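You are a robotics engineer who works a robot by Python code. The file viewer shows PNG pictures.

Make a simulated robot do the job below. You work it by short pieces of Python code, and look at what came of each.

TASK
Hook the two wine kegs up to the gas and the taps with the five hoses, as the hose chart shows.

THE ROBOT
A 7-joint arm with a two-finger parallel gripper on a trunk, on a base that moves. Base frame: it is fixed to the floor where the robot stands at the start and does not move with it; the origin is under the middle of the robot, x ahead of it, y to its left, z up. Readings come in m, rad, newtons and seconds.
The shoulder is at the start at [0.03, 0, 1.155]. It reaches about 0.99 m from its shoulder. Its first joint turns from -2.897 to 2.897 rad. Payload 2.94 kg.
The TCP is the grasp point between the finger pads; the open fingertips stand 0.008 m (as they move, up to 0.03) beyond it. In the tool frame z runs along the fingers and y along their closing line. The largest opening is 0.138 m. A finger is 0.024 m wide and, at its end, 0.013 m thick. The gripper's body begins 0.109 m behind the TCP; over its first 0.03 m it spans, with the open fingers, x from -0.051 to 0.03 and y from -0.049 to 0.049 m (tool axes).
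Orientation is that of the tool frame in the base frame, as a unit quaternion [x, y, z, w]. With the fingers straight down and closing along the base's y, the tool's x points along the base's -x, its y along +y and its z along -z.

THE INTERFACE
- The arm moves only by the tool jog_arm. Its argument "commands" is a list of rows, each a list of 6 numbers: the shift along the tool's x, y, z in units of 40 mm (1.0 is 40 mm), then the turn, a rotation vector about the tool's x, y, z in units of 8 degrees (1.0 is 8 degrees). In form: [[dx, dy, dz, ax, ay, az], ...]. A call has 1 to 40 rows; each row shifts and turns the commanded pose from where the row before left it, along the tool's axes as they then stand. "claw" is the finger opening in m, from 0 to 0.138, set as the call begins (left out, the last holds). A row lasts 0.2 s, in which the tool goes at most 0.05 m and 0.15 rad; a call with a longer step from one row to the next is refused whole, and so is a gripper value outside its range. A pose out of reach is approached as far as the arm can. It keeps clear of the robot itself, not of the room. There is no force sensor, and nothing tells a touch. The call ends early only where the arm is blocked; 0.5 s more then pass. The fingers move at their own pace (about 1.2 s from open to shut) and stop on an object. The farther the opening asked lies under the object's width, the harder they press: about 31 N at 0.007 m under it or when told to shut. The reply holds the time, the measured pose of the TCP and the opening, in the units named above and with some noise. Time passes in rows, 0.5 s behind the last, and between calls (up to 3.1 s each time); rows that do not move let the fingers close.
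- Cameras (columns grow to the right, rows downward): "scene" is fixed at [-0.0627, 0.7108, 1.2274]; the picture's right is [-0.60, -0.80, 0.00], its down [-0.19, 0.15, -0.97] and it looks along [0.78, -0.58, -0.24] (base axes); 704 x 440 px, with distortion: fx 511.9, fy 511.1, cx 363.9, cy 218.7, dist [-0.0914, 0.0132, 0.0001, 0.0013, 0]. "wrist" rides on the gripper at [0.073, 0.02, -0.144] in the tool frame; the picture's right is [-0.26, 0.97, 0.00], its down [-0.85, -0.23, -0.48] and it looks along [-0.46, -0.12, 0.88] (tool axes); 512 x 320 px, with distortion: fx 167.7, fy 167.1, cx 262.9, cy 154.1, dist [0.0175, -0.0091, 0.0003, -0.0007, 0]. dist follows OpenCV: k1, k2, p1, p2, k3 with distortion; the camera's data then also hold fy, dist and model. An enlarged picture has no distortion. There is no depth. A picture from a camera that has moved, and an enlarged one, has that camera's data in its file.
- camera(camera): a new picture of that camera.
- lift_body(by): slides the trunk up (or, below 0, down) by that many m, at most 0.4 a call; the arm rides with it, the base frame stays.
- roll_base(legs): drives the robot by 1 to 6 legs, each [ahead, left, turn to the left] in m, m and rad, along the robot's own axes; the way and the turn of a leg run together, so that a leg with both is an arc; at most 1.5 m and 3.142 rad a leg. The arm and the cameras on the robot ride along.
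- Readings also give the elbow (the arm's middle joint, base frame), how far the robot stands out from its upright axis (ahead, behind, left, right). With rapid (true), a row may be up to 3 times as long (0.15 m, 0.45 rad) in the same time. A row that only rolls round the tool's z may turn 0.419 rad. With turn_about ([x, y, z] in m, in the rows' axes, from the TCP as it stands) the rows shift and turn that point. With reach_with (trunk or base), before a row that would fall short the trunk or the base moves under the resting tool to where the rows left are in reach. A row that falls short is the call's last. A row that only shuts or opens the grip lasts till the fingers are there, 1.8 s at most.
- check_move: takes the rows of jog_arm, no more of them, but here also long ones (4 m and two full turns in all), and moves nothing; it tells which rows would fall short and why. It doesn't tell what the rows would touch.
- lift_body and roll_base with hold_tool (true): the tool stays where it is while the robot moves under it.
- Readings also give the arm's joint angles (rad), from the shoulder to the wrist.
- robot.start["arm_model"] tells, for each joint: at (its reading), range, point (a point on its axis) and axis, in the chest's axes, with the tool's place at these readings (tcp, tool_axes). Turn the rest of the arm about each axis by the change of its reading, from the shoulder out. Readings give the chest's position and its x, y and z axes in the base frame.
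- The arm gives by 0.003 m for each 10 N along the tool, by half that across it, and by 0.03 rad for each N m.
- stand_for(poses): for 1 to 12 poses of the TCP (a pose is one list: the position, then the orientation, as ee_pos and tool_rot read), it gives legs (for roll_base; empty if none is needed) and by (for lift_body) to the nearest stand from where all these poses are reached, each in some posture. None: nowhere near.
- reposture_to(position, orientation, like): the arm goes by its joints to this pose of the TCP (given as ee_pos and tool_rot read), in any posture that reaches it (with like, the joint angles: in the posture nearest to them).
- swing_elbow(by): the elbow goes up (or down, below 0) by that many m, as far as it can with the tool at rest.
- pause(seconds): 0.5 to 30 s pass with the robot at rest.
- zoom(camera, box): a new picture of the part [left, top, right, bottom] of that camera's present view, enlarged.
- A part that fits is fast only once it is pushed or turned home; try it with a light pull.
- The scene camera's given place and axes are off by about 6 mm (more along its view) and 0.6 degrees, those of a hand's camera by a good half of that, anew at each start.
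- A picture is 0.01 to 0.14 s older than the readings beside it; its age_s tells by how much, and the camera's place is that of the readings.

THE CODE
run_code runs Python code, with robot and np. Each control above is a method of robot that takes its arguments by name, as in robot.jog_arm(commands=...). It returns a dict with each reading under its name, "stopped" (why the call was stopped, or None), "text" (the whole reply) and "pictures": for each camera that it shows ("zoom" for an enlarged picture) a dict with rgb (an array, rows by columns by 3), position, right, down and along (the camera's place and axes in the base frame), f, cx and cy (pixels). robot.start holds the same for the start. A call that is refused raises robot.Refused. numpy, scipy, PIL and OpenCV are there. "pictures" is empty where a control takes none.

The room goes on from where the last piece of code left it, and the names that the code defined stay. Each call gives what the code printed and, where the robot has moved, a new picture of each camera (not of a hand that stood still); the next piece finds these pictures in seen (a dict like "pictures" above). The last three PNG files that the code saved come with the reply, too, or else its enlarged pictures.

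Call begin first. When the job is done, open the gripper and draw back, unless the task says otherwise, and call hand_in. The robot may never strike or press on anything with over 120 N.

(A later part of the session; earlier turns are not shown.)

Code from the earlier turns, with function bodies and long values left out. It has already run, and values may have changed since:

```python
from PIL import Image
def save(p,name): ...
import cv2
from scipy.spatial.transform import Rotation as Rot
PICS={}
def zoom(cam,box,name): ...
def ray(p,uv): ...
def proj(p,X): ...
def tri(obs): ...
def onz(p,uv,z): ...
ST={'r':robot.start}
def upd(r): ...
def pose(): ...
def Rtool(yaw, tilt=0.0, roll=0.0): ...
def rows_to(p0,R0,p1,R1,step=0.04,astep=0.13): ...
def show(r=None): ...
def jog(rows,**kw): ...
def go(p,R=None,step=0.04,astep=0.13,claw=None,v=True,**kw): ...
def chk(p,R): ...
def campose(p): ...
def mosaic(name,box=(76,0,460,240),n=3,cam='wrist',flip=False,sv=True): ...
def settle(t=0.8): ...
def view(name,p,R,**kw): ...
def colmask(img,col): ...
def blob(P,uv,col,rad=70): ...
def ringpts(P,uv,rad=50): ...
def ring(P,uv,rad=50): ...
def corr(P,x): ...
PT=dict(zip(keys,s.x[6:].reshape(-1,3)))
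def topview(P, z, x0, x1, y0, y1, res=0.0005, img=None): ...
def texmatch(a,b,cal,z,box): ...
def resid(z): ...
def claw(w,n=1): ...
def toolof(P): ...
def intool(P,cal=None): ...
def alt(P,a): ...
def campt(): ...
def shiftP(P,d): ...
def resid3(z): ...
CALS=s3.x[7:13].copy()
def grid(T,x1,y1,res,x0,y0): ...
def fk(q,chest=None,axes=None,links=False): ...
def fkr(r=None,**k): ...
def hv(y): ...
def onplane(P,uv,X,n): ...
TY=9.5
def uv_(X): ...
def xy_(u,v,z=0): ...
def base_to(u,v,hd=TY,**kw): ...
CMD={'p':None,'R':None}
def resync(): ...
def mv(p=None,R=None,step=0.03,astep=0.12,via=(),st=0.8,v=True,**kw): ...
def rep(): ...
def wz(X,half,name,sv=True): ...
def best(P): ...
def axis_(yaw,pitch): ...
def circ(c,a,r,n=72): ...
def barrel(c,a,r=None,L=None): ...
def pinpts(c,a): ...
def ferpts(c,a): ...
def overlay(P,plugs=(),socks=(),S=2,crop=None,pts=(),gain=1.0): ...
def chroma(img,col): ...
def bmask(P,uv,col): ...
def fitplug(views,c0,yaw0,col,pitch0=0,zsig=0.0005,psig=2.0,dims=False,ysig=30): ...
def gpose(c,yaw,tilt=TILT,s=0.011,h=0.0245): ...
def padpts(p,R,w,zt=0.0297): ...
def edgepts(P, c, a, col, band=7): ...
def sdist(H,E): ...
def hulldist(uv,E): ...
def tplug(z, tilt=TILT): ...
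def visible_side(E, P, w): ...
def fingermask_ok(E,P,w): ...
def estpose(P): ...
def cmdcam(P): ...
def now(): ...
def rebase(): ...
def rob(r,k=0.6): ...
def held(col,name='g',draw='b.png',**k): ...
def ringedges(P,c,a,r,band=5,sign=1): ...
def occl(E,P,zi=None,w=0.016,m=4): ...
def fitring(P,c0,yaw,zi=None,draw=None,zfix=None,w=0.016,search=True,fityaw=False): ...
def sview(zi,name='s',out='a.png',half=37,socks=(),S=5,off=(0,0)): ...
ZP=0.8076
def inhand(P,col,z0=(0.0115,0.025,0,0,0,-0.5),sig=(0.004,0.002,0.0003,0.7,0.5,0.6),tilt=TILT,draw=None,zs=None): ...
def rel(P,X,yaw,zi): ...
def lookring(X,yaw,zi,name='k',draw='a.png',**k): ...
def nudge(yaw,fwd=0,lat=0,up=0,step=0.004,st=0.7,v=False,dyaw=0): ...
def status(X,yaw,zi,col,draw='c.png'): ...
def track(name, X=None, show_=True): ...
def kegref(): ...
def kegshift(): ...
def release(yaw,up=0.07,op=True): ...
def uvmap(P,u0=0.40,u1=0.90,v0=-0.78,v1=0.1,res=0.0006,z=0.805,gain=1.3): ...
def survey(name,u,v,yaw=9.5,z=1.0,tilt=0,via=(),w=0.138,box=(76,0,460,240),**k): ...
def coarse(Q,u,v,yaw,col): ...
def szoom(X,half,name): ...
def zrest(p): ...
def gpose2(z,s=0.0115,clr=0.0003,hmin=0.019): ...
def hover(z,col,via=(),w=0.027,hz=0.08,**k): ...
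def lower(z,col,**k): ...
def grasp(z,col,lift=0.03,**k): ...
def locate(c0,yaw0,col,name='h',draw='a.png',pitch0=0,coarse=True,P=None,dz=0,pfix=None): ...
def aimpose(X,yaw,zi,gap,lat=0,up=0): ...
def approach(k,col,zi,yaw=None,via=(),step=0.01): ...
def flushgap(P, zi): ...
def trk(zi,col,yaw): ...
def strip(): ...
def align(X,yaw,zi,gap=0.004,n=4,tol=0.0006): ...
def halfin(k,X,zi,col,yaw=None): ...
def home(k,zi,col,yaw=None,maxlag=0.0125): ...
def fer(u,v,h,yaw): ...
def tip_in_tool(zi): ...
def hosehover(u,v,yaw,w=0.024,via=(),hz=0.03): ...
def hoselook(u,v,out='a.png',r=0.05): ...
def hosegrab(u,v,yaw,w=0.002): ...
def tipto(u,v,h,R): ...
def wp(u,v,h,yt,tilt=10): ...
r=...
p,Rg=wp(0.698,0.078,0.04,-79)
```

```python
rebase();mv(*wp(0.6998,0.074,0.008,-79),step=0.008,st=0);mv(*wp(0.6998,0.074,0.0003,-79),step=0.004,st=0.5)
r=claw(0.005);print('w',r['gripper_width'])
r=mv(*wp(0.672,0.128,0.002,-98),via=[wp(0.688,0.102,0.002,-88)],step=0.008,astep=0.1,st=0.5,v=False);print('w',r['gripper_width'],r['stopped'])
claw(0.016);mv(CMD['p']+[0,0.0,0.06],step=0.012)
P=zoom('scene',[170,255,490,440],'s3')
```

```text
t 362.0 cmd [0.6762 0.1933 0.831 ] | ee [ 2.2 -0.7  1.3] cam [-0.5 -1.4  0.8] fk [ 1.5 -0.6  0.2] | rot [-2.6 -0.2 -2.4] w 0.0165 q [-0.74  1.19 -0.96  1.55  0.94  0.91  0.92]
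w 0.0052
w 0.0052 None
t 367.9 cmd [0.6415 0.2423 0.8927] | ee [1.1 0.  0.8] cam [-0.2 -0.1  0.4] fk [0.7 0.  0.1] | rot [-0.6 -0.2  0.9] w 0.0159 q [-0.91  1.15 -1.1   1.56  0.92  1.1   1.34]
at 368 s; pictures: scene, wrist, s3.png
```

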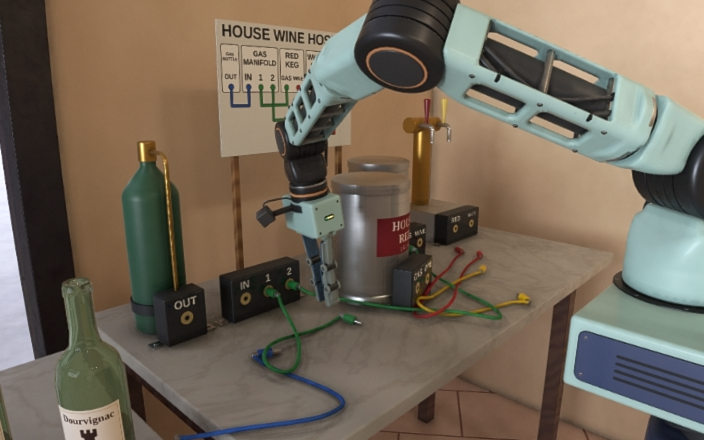

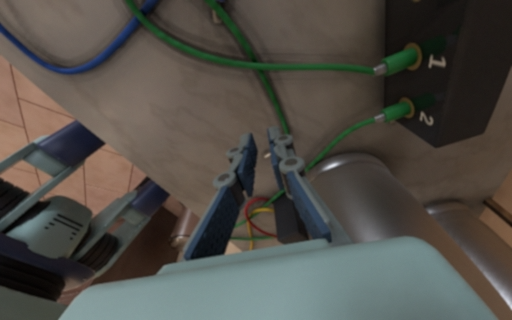

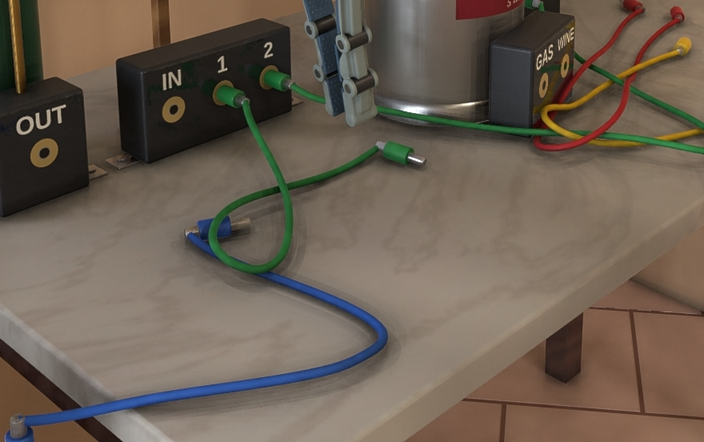

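```python
Qs=corr(PICS['s3'],CALS);c=onz(Qs,(398,153),ZP+0.001);d=onz(Qs,(424,162),ZP+0.001)-onz(Qs,(379,146),ZP+0.001);yw=np.degrees(np.arctan2(d[1],d[0]));print(uv_(c),yw,np.linalg.norm(d))
KEGS=[(xy_(0.752,-0.077),0.087,1.06),(xy_(0.937,-0.32),0.087,1.06),(xy_(0.915,0.33),0.055,1.2)]
def gripcloud(w=0.03):
    pts=[[x,y,zz] for x in np.linspace(-0.051,0.035,6) for y in np.linspace(-0.052,0.052,7) for zz in (-0.109,-0.14,-0.18)]
    pts+=[[0.073+a,0.02+b,-0.15+c_] for a in (-0.02,0.025) for b in (-0.022,0.022) for c_ in (-0.025,0.015)]
    pts+=[[0.045*np.cos(t),0.045*np.sin(t),zz] for t in np.arange(0,6.28,0.5) for zz in (-0.22,-0.27,-0.31)]
    pts+=[[x,sg*(w/2+yy),zz] for x in (-0.014,0.014) for sg in (-1,1) for yy,zz in ((0.013,0.029),(0.02,-0.005),(0.023,-0.043),(0.028,-0.09))]
    return np.array(pts)
def clear(p,R,w=0.03):
    X=p+R.apply(gripcloud(w));return [round(float(np.min(np.where(X[:,2]<top+0.01,np.hypot(*(X[:,:2]-c_[:2]).T)-r_,1))),3) for c_,r_,top in KEGS]
z=np.r_[c[:2],ZP,yw,0];p,R,h=gpose2(z);print(clear(p,R))
print(robot.check_move(commands=rows_to(CMD['p'],CMD['R'],p+[0,0,0.05],R,0.03,0.12))['text'])
```

```text
[0.6783 0.0655 0.8086] -166.29009452852736 0.05242393791522738
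[0.009, 0.283, 0.197]
every row is in reach
at 368 s; pictures: scene, wrist
```

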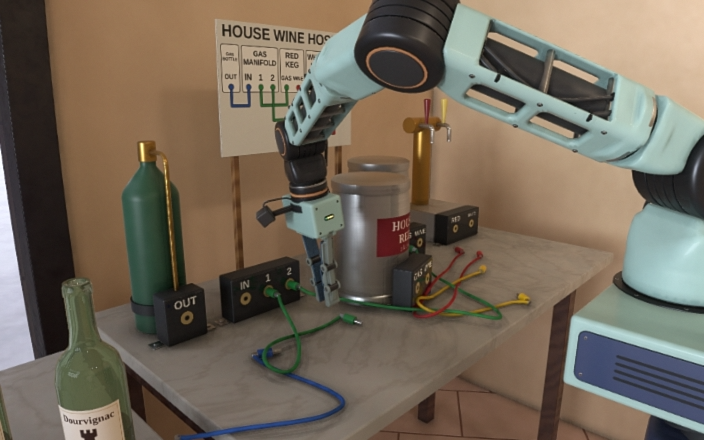

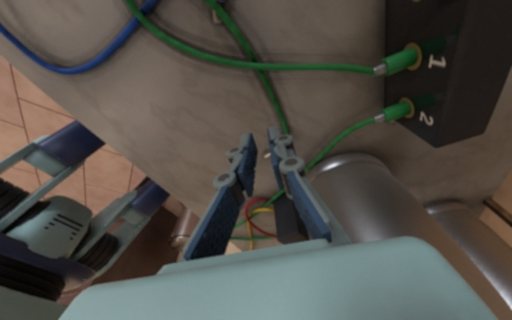

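```python
for dy in (0,10,18,25):
    z_=z.copy();z_[3]+=dy;p,R,h=gpose2(z_);print(dy,clear(p,R))
z_=z.copy();z_[3]+=18;p,R,h=gpose2(z_)
rebase();mv(p+[0,0,0.035]+0.02*hv(TY+90),R,via=[(xy_(0.68,0.11,0.90),Rtool(-120,12))],claw=0.031,step=0.015,astep=0.1,st=0)
mv(p+[0,0,0.035],R,step=0.008)
z=locate(z[:3],z[3],'g')
P=zoom('scene',[270,170,450,340],'s3')
```

```text
0 [0.009, 0.283, 0.197]
10 [0.017, 0.304, 0.184]
18 [0.021, 0.316, 0.172]
25 [0.021, 0.324, 0.161]
t 372.5 cmd [0.668  0.1826 0.8667] | ee [ 0.3 -0.4  0.2] cam [-1.2  1.7  0. ] fk [ 0.4 -0.1 -1. ] | rot [-0.2 -2.3  0.1] w 0.0312 q [-0.65  1.34 -1.16  1.27  1.    1.43  2.28]
plug [   0.6568    0.1777    0.8076 -158.3889    0.0001] uv [0.6771 0.0669 0.8076] free pitch 1.0 bias -0.96 n 158 med 0.27
at 372 s; pictures: scene, wrist, a.png, s3.png
```

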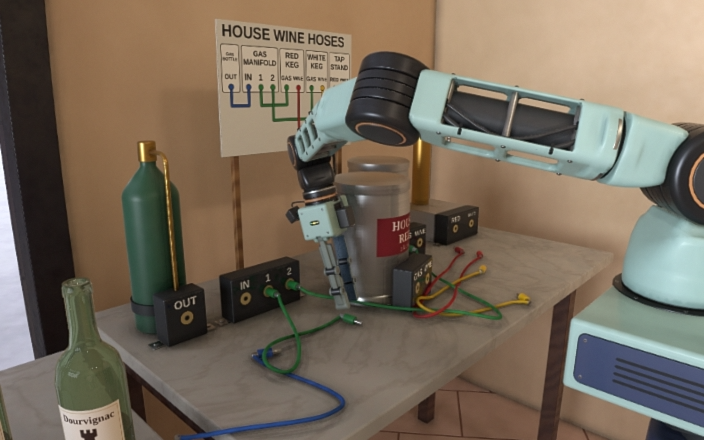

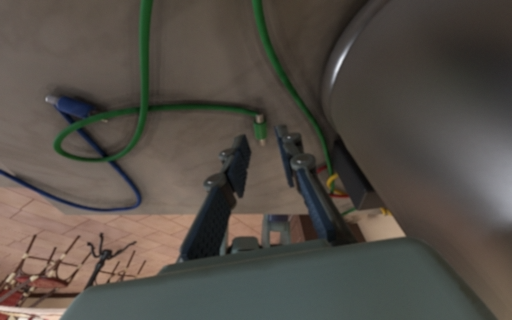

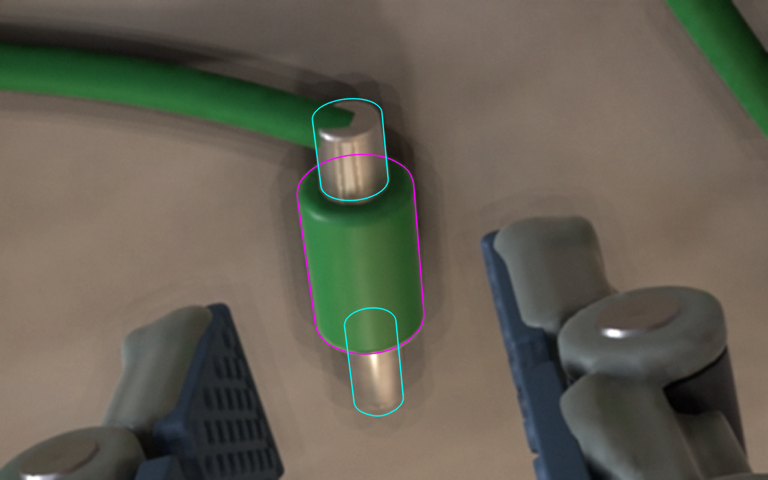

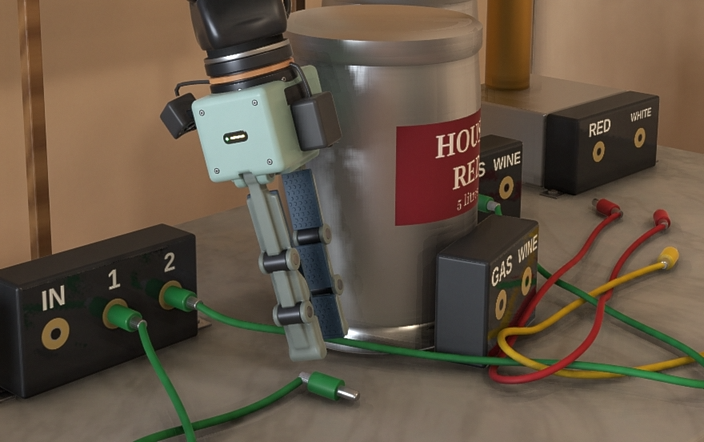

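```python
print('elbow',uv_(ST['r']['elbow']))
r=upd(robot.swing_elbow(by=0.12));print(r['stopped'],'elbow',uv_(r['elbow']),r['joint angles']);settle(0.5);rebase()
z_=z.copy();z_[3]=-151;p,R,h=gpose2(z_);print(clear(p,R))
mv(p+[0,0,0.03],R,st=0);mv(p+[0,0,0.007],R,step=0.008)
z=locate(z[:3],z[3],'g',draw='b.png',coarse=False)
```

```text
elbow [0.4466 0.2366 1.2222]
None elbow [0.4571 0.1247 1.3169] [-0.262, 1.012, -0.318, 1.262, 0.199, 1.15, 2.7]
[0.022, 0.313, 0.176]
t 377.3 cmd [0.6669 0.1833 0.8387] | ee [ 0.3  0.5 -0.1] cam [-2.5  2.4 -0.7] fk [-0.7 -0.7 -0.7] | rot [-1.  -0.2  3.2] w 0.0312 q [-0.24  1.06 -0.29  1.26  0.2   1.11  2.74]
plug [   0.6565    0.1771    0.8076 -157.886     0.    ] uv [0.6768 0.0663 0.8076] free pitch 0.1 bias -1.20 n 170 med 0.27
at 377 s; pictures: scene, wrist, b.png
```

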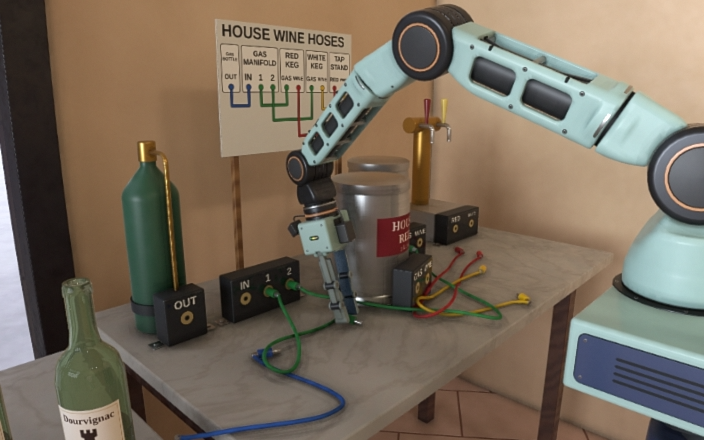

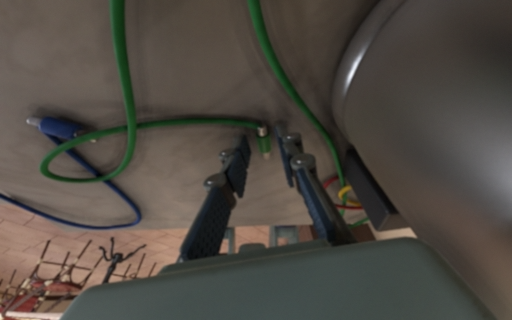

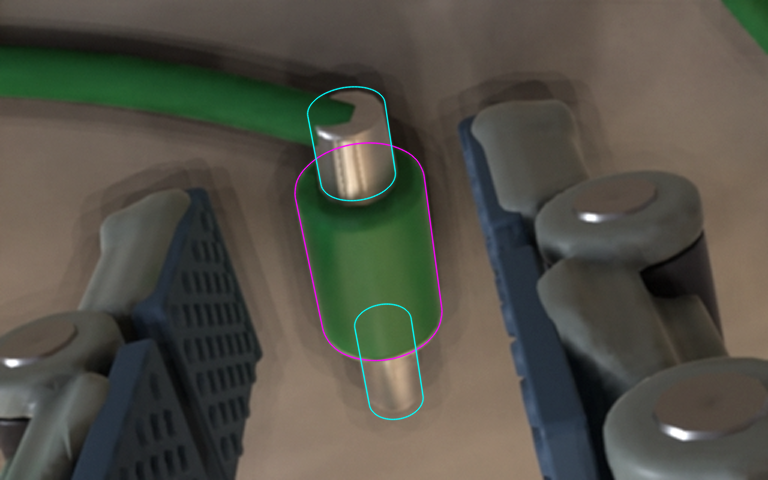

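```python
z_=z.copy();z_[3]=-152
zi=grasp(z_,'g',lift=0.012)
rebase()
path=[fer(0.65,0.085,0.02,-120),fer(0.585,0.05,0.02,-70),fer(0.53,-0.01,0.025,-20),fer(0.505,-0.07,0.04,20)]
for p,R in path: print(clear(p,R,0.016))
mv(*path[-1],via=path[:-1],step=0.01,astep=0.1)
P=zoom('scene',[170,235,500,440],'s3')
```

```text
t 378.7 cmd [0.6667 0.1825 0.8317] | ee [ 0.7 -0.3  1.5] cam [-2.4  2.4  1.3] fk [ 0.4 -0.6  0.9] | rot [ 1.1  0.8 -4. ] w 0.0312 q [-0.24  1.07 -0.29  1.25  0.21  1.11  2.76]
expected s,h,y [11.4 25.2  0.3]
width 0.0159
t 381.5 cmd [0.6667 0.1825 0.8437] | ee [ 1.3 -0.7  1.6] cam [-0.3  1.8  1.7] fk [ 0.4 -0.   1. ] | rot [ 0.2  0.1 -3.3] w 0.0159 q [-0.24  1.05 -0.3   1.25  0.21  1.13  2.76]
in hand s,h,y mm [12.79 25.75  0.22] pitch,yaw,bias [ 0.43 -0.69 -0.57] n 77 med 0.43
[0.046, 0.351, 0.173]
[0.065, 0.37, 0.289]
[0.108, 0.389, 0.399]
[0.123, 0.355, 0.463]
t 389.0 cmd [0.5195 0.0179 0.8641] | ee [ 0.  -1.3 -0.1] cam [-0.3 -1.   0.5] fk [-0.6 -0.3 -0.2] | rot [ 0.8  0.  -0.1] w 0.0159 q [ 0.95  0.59  0.6   2.36 -1.21  0.17  0.53]
at 389 s; pictures: scene, wrist, c.png, s3.png
```

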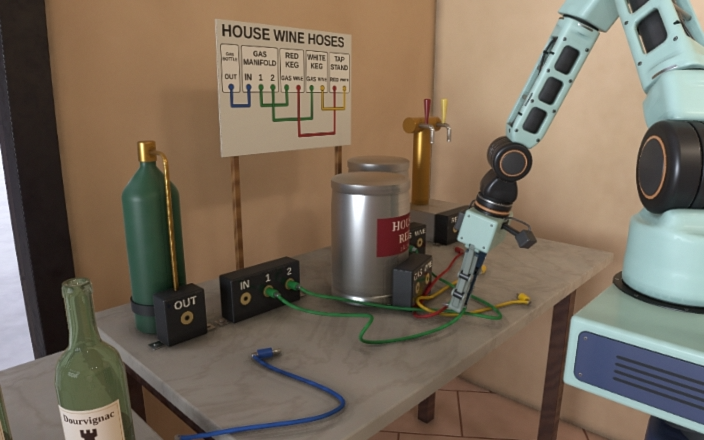

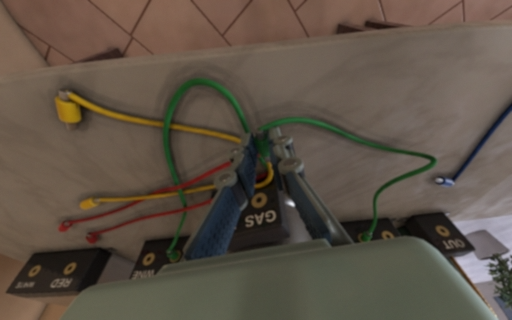

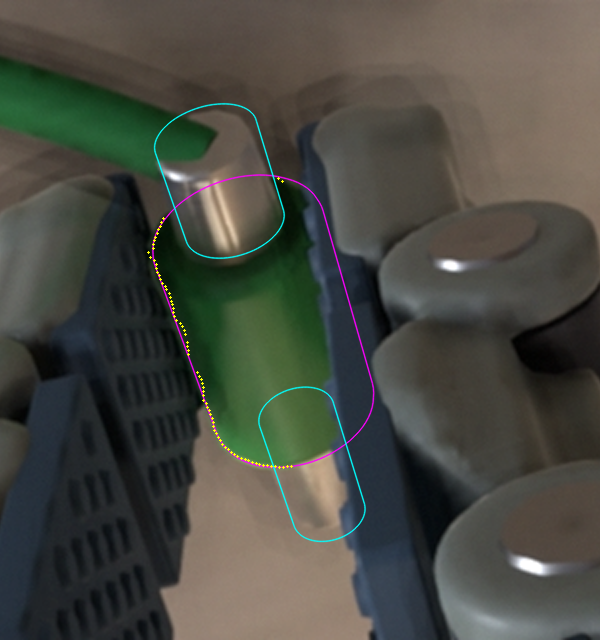

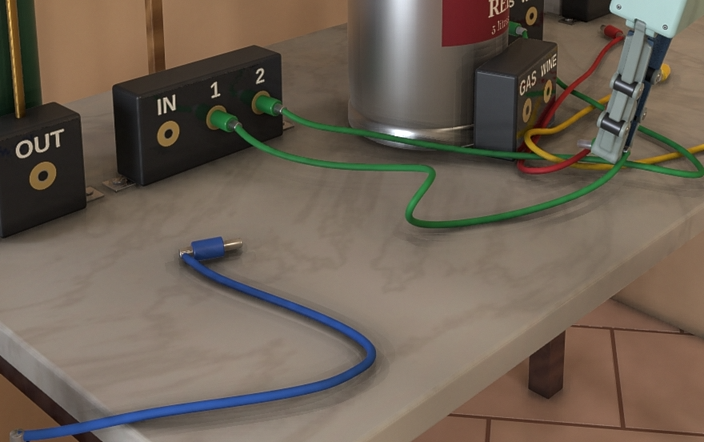

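```python
rebase();zi,X=approach('RG','g',zi)
Image.open('b.png').save('d.png')
r=halfin('RG',X,zi,'g')
```

```text
t 391.2 cmd [0.5642 0.0041 0.8714] | ee [ 1.7 -0.7  0.3] cam [1.4 1.  0.1] fk [ 0.4 -0.8  0.3] | rot [-0.2 -5.4 -3.3] w 0.0159 q [ 1.11  0.72  0.8   2.2  -1.07  0.36  0.22]
in hand s,h,y mm [12.21 25.05  0.26] pitch,yaw,bias [ 0.19  0.27 -0.49] n 85 med 0.52
ring [0.6312 0.0233 0.846 ] uv [ 0.6264 -0.0812  0.846 ] bias -0.13 yaw 26.5 n 81 120 med 0.19
   gap 28.2 lat 10.6 up 0.8 mm; yaw -0.2 pitch 0.4
ring [0.6312 0.0234 0.846 ] uv [ 0.6264 -0.0811  0.846 ] bias -0.13 yaw 25.5 n 81 120 med 0.27
   gap 28.2 lat 10.6 up 0.8 mm; yaw -0.2 pitch 0.4
align gap,lat,up [ 6.   0.6 -0.2] ring [ 0.6265 -0.0808  0.8455]
align gap,lat,up [ 4.1 -0.1  0.1] ring [ 0.6269 -0.0805  0.8455]
gap 10.3 (22) slip -0.2 lag fwd 1.1 lat -0.7 up 0.7 rot [-0.2  -0.06 -0.13] w 0.0159
at 397 s; pictures: scene, wrist, d.png, c.png, b.png
```

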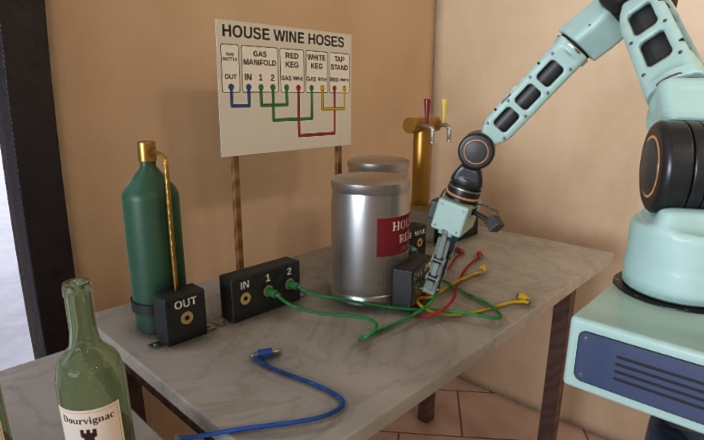

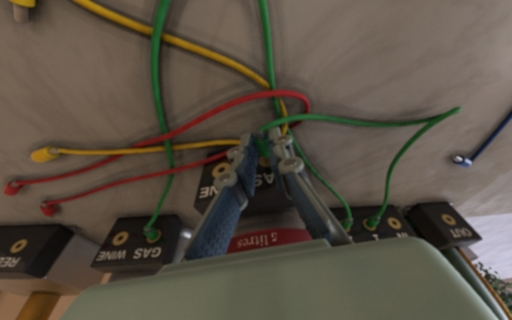

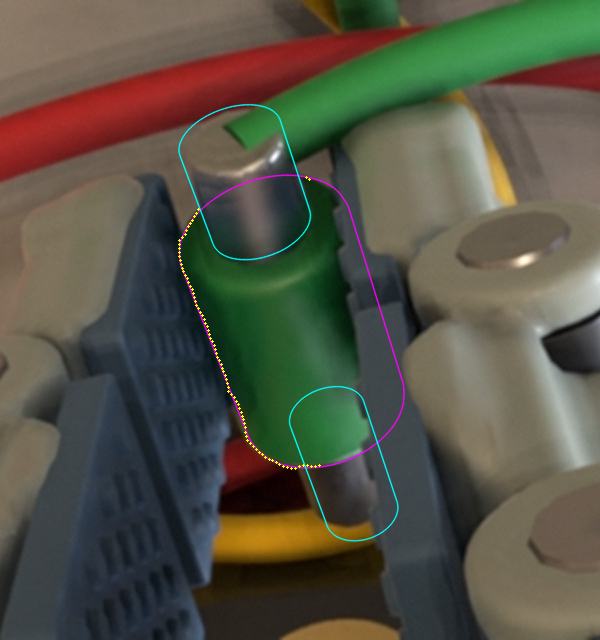

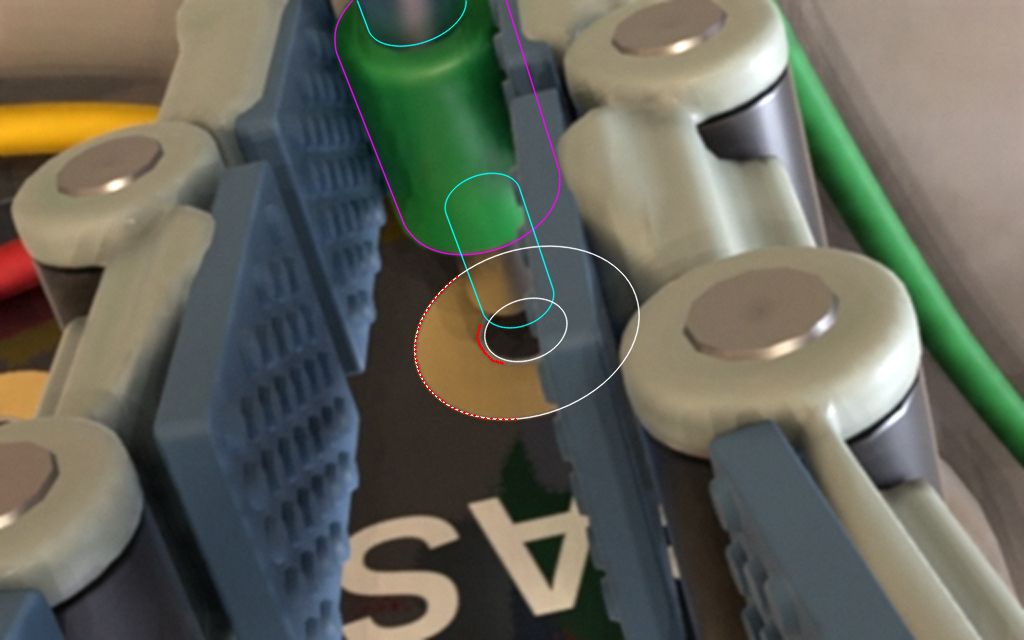

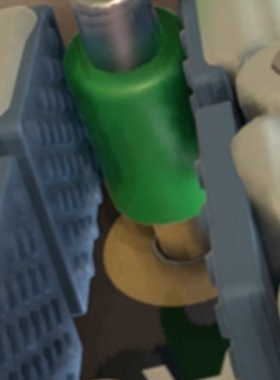

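```python
Q=sview(zi,socks=[(PT['RG'],hv(25.5))])
z4=inhand(PICS['g'],'g',z0=tuple(zi),sig=(0.004,0.0005,0.0003,5,0.5,0.3))
```

```text
in hand s,h,y mm [12.19 25.05  0.3 ] pitch,yaw,bias [ 2.09  0.51 -0.51] n 85 med 0.50
at 397 s; pictures: a.png
```

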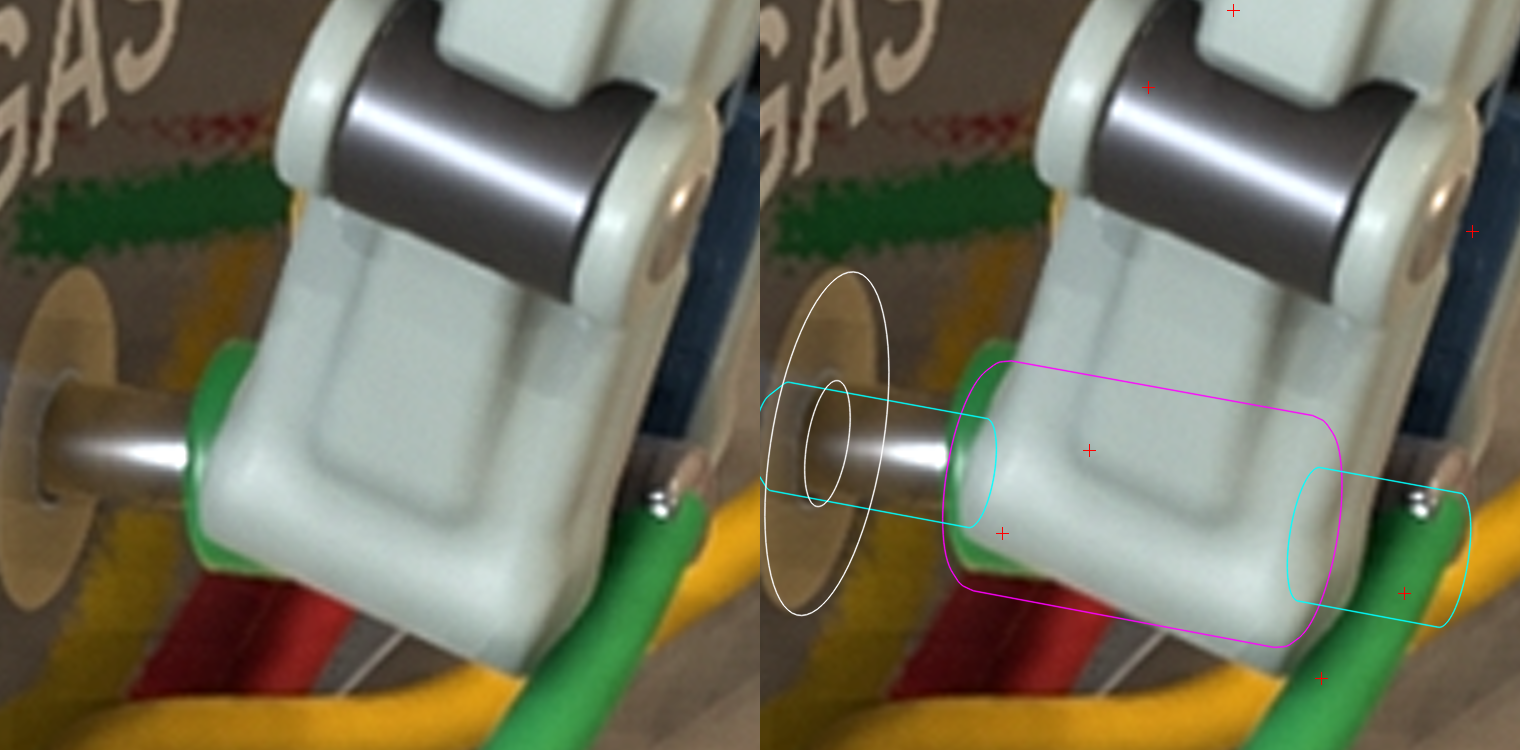

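```python
def pitch_about(X,yaw,deg):
    Rr=Rot.from_rotvec(-np.radians(deg)*hv(yaw+90));mv(X+Rr.apply(CMD['p']-X),Rr*CMD['R'],step=0.002,astep=0.02,st=0.5,v=False)
K0=kegref()
def kegshift2():
    K=kegref();a=cv2.cvtColor(K0,cv2.COLOR_RGB2GRAY).astype(np.float32)[185:400,0:300];b=cv2.cvtColor(K,cv2.COLOR_RGB2GRAY).astype(np.float32)[185:400,0:300]
    print('   red keg shift px',np.round(cv2.phaseCorrelate(a,b)[0],2))
pitch_about(PT['RG'],25.5,3.3)
zi=zi.copy();zi[3]=-3.3
ok=home('RG',zi,'g');kegshift2()
```

```text
gap 12.4 (21) slip -0.3 lag fwd 1.2 lat -0.6 up 0.6 rot [-0.31  0.37 -0.  ] w 0.0159
gap 6.2 (23) slip -0.4 lag fwd 3.3 lat -0.5 up 0.5 rot [-0.28  0.6   0.1 ] w 0.0159
gap 5.2 (21) slip -0.4 lag fwd 4.0 lat -0.4 up -0.3 rot [-0.25  0.92  0.08] w 0.0159
gap 4.1 (23) slip -0.5 lag fwd 5.7 lat -0.8 up -0.6 rot [-0.25  1.08  0.08] w 0.0159
gap 3.1 (19) slip -0.6 lag fwd 7.8 lat -0.2 up -0.3 rot [-0.33  1.2   0.21] w 0.0159
gap -0.5 (21) slip -0.6 lag fwd 6.2 lat -0.3 up -0.3 rot [-0.3   1.07  0.13] w 0.0159
gap -0.5 (21) slip -0.6 lag fwd 7.1 lat -0.9 up -0.2 rot [-0.25  1.15  0.12] w 0.0159
gap -0.2 (21) slip -0.6 lag fwd -2.1 lat 0.0 up 0.6 rot [-0.18  0.18 -0.03] w 0.0159
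gap -0.3 (21) slip -0.6 lag fwd 1.1 lat 0.2 up 0.5 rot [-0.15  0.45  0.05] w 0.0159
HOME
   red keg shift px [-0.01 -0.04]
at 408 s; pictures: scene, wrist, b.png
```

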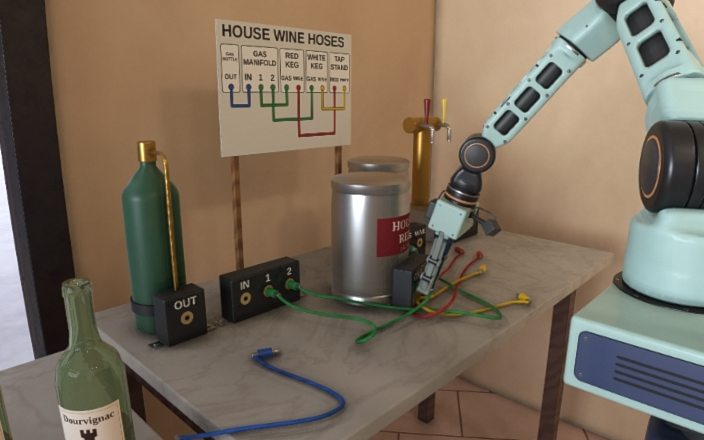

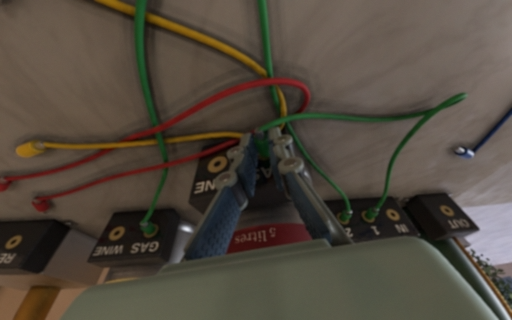

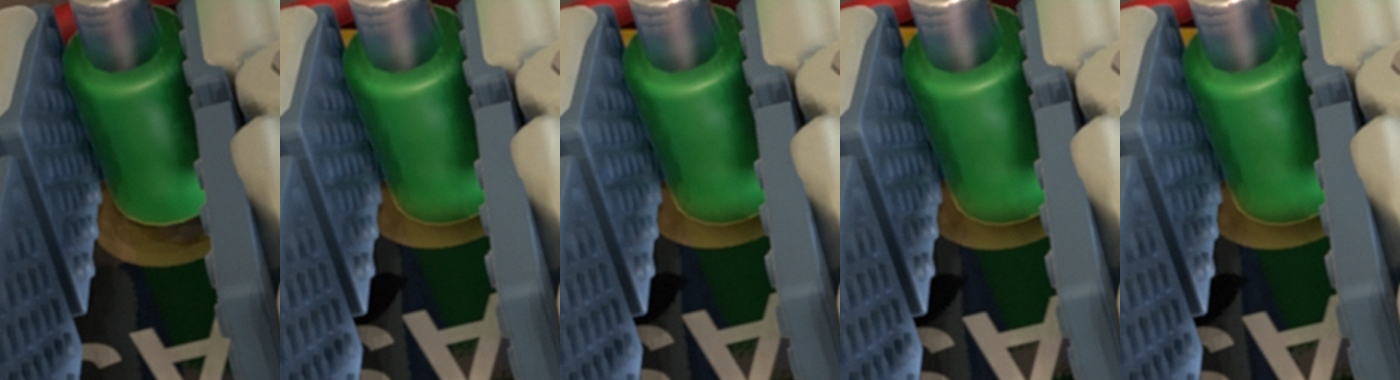

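```python
release(25.5)
Q=survey('v5',0.55,0.25,z=1.03,via=[(xy_(0.54,-0.02,1.0),Rtool(15,5))],u0=0.40,u1=0.86,v0=-0.2,v1=0.55)
z=coarse(Q,0.688,0.261,-103,'b');z[2]=ZP;z[4]=0
print('elbow',uv_(ST['r']['elbow']))
```

```text
t 412.0 cmd [0.5847 0.0006 0.9396] | ee [-1.9  1.3 -0.4] cam [-0.6  2.1 -0.1] fk [-1.2  0.  -1.7] | rot [-0.2  8.2 -0.1] w 0.0288 q [ 1.32  0.69  1.07  2.16 -0.88  0.51  0.04]
t 416.9 cmd [0.5012 0.3373 1.03  ] | ee [0.  0.2 1. ] cam [-0.5 -0.2  2.2] fk [-1.1  0.2  0. ] | rot [4.3 3.1 7.1] w 0.1382 q [ 0.37  0.57  1.08  1.87 -0.57  1.06  0.93]
fit [  0.6312   0.3745   0.8076 -95.6003   0.0078] rms 3.66
elbow [0.3455 0.0035 1.4491]
at 417 s; pictures: scene, wrist, a.png
```

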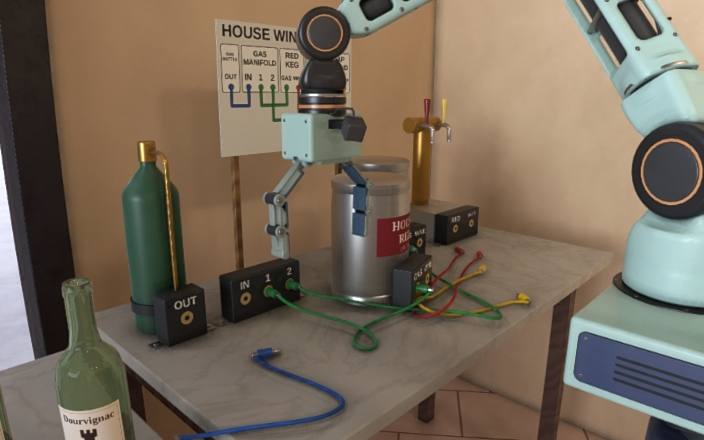

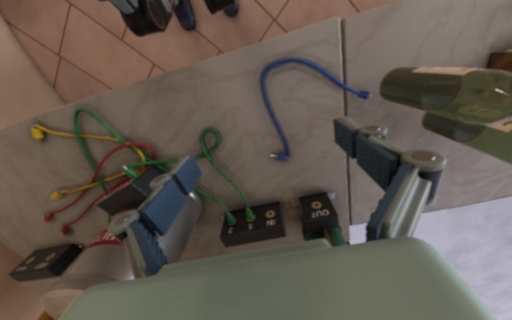

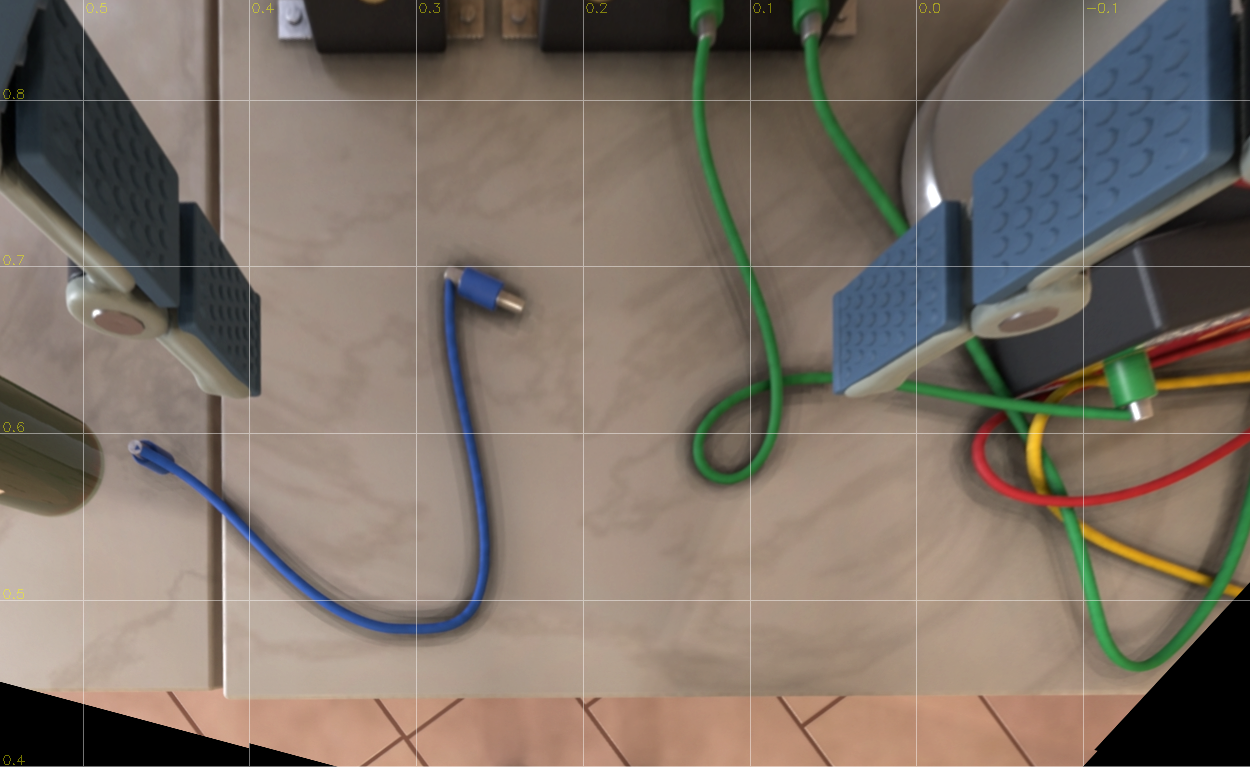

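```python
z=np.r_[xy_(0.686,0.261,ZP),-105,0]
p,R,h=gpose2(z);print(clear(p,R))
z=hover(z,'b',via=[(xy_(0.64,0.26,0.98),Rtool(-50,5))],w=0.024)
p,R,h=gpose2(z,s=-0.001);rebase();mv(p+[0,0,0.03],R,st=0);mv(p+[0,0,0.008],R,step=0.008)
z=locate(z[:3],z[3],'b',draw='b.png',coarse=False)
Qh=hoselook(0.683,0.26,out='c.png');print('elbow',uv_(ST['r']['elbow']))
```

```text
[0.222, 0.502, 0.083]
t 422.7 cmd [0.6365 0.3818 0.8667] | ee [-0.6  1.5  0.7] cam [-1.7  0.7  0.6] fk [-0.2  1.4 -0.7] | rot [1.7 6.6 3.3] w 0.0237 q [-0.28  1.11  0.36  1.07 -0.5   1.25  2.7 ]
plug [   0.6332    0.3716    0.8076 -105.0323    0.0004] uv [0.6859 0.262  0.8076] free pitch 4.4 bias -0.50 n 139 med 0.27
t 425.1 cmd [0.633  0.3706 0.8397] | ee [-0.1 -0.2  0.5] cam [-3.4 -0.8  0.8] fk [-1.9  0.3  1. ] | rot [-1.8 -0.  -4. ] w 0.0237 q [-0.26  1.13  0.36  1.13 -0.53  1.19  2.73]
plug [   0.6323    0.3718    0.8076 -104.1453    0.0007] uv [0.685  0.2623 0.8076] free pitch 4.3 bias -0.44 n 178 med 0.38
tip centre [0.6804 0.2543 0.8119]
elbow [0.4657 0.1492 1.2795]
at 425 s; pictures: scene, wrist, a.png, b.png, c.png
```

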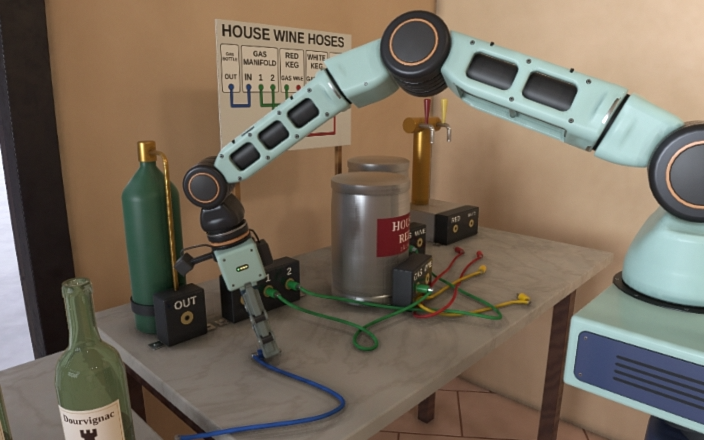

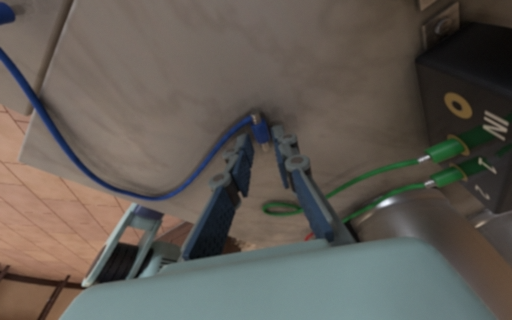

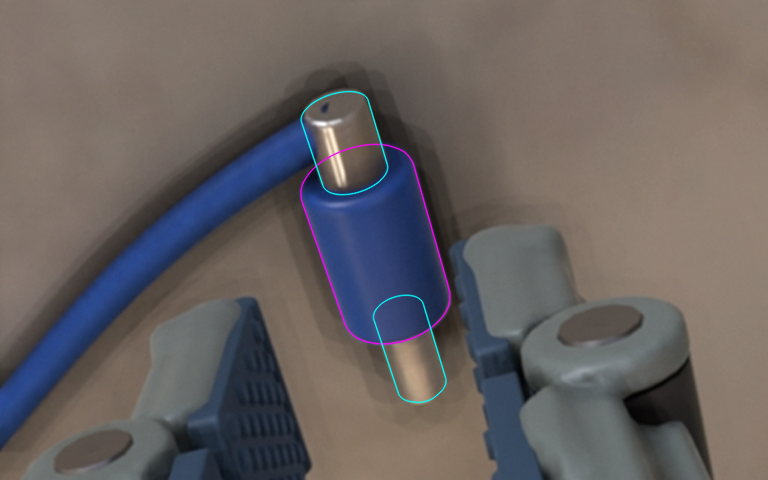

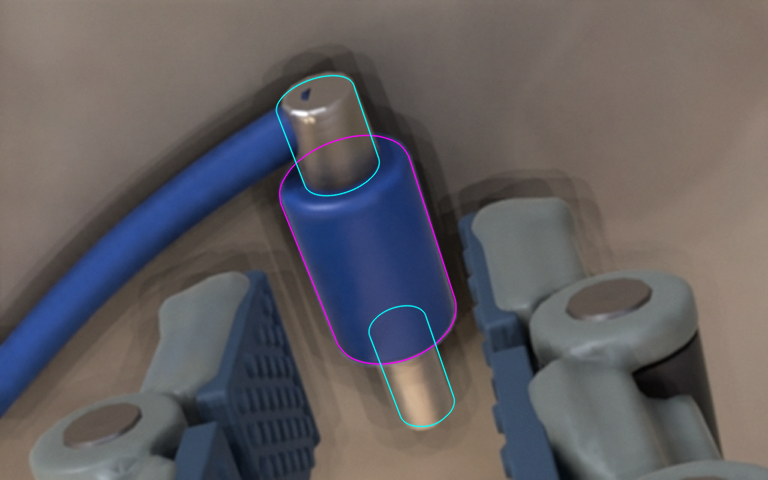

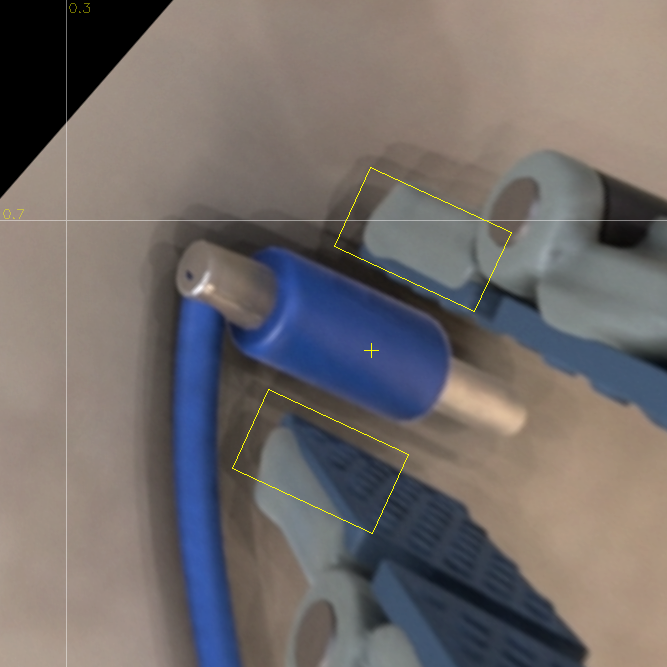

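```python
p,R,h=gpose2(z,s=-0.001);rebase();mv(p,R,step=0.004,st=0.5);claw(0.005);settle(0.5);print('w',ST['r']['gripper_width'])
mv(*fer(0.62,0.21,0.36,9.5),via=[fer(0.69,0.27,0.04,-90),fer(0.66,0.26,0.15,-40),fer(0.62,0.23,0.27,0)],step=0.012,astep=0.1,st=1.5)
P=zoom('scene',[130,150,560,440],'s3')
```

```text
t 426.5 cmd [0.632  0.3708 0.8317] | ee [ 2.1 -0.7  0.1] cam [ 0.4  0.7 -1.3] fk [ 1.1 -0.8  1. ] | rot [-2.8  1.8  2.5] w 0.0237 q [-0.26  1.14  0.36  1.13 -0.54  1.18  2.71]
w 0.0162
t 436.1 cmd [0.5872 0.3112 1.1841] | ee [ 0.4 -1.6  0.3] cam [ 1.3 -0.   0.1] fk [ 1.  -1.1 -0.3] | rot [ 3.1 -1.5  6.4] w 0.0162 q [ 0.49  0.32  1.06  1.64 -0.44  1.13  0.66]
at 436 s; pictures: scene, wrist, s3.png
```

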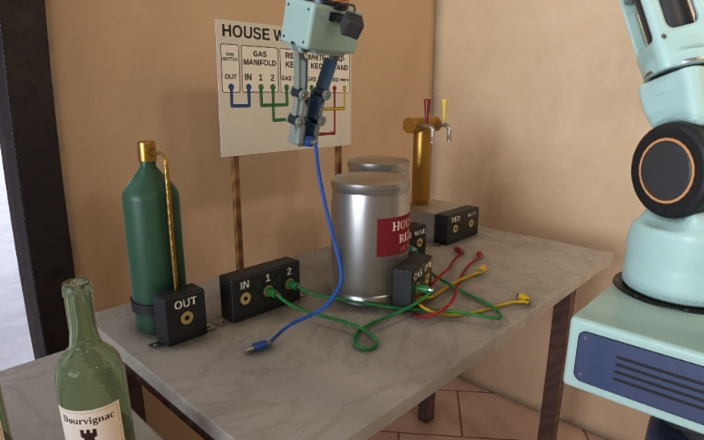

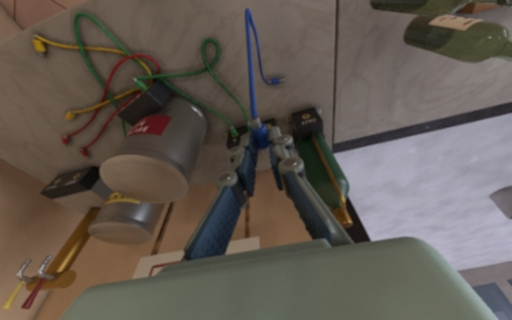

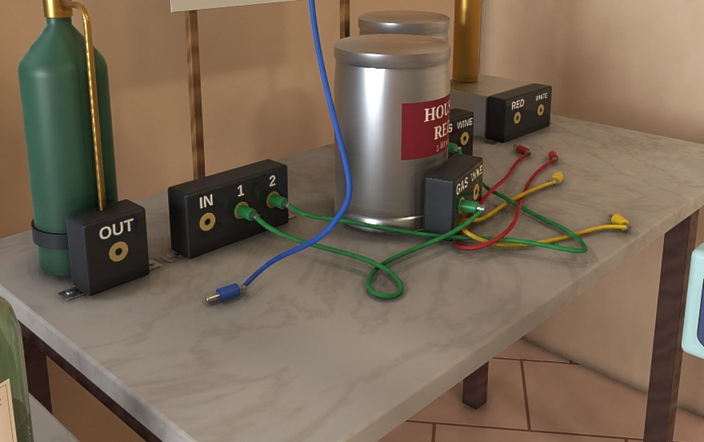

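```python
mv(*fer(0.63,0.17,0.16,9.5),via=[fer(0.60,0.18,0.27,9.5)],step=0.012,astep=0.1,st=0.8)
P=zoom('scene',[130,230,470,440],'s3')
```

```text
t 444.3 cmd [0.6037 0.2734 0.9841] | ee [ 3.  -1.7 -1.8] cam [ 2.2 -2.  -2.4] fk [ 2.8 -2.4 -0.9] | rot [ 2.2 -1.7  4. ] w 0.0162 q [ 0.37  0.54  0.8   1.96 -0.77  0.67  0.88]
at 444 s; pictures: scene, wrist, s3.png
```

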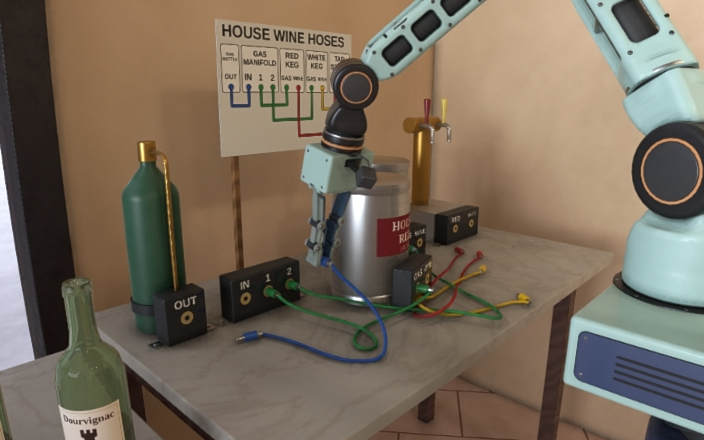

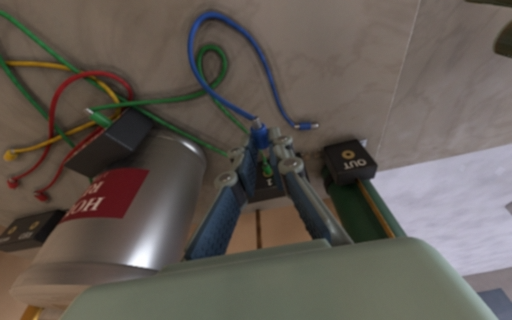

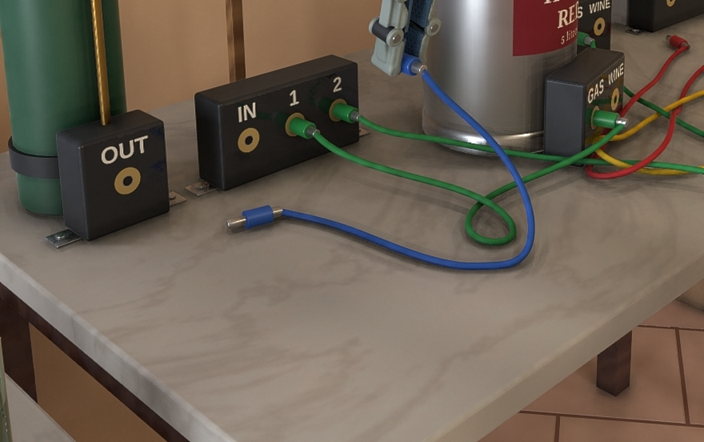

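```python
rebase();pf,Rf=fer(0.575,0.325,0.008,70)
mv(pf+[0,0,0.008],Rf,via=[fer(0.60,0.25,0.125,35),fer(0.58,0.31,0.06,65)],step=0.012,astep=0.1,st=0.5)
rebase();mv([pf[0],pf[1],0.8325],Rf,step=0.004,st=0.5)
claw(0.026);settle(0.5);mv(CMD['p']+[0,0,0.07],step=0.012)
Q=survey('v6',0.55,0.22,z=1.02,via=[(xy_(0.55,0.26,1.0),Rtool(40,5))],u0=0.40,u1=0.86,v0=-0.2,v1=0.55)
```

```text
t 449.4 cmd [0.5171 0.4253 0.8401] | ee [ 0.5  1.5 -0.6] cam [ 0.1  3.8 -0.1] fk [-0.3  1.6  0.2] | rot [ 1.4 -0.7 -1.8] w 0.0162 q [ 0.12  0.95  0.81  1.92 -1.16  0.51  0.35]
t 450.7 cmd [0.5171 0.4253 0.8325] | ee [1.9 0.5 0.1] cam [-0.5  0.3  0.3] fk [ 0.  -0.9  0.4] | rot [ 1.6  0.3 -1.9] w 0.0162 q [ 0.11  0.96  0.79  1.92 -1.17  0.5   0.36]
t 454.2 cmd [0.5171 0.4253 0.9025] | ee [ 0.9 -0.4  1.2] cam [-0.   0.5  1.4] fk [ 0.8 -1.7  1.6] | rot [ 2.5  0.  -0.3] w 0.0257 q [ 0.23  0.86  0.96  1.93 -1.02  0.63  0.25]
t 458.1 cmd [0.5061 0.3078 1.02  ] | ee [ 0.7  0.2 -0.7] cam [-0.2  1.5 -0.4] fk [ 0.1 -0.4  0.5] | rot [-1.9 -4.6  1.1] w 0.138 q [ 0.39  0.5   0.98  1.92 -0.5   0.98  0.83]
at 458 s; pictures: scene, wrist, a.png
```

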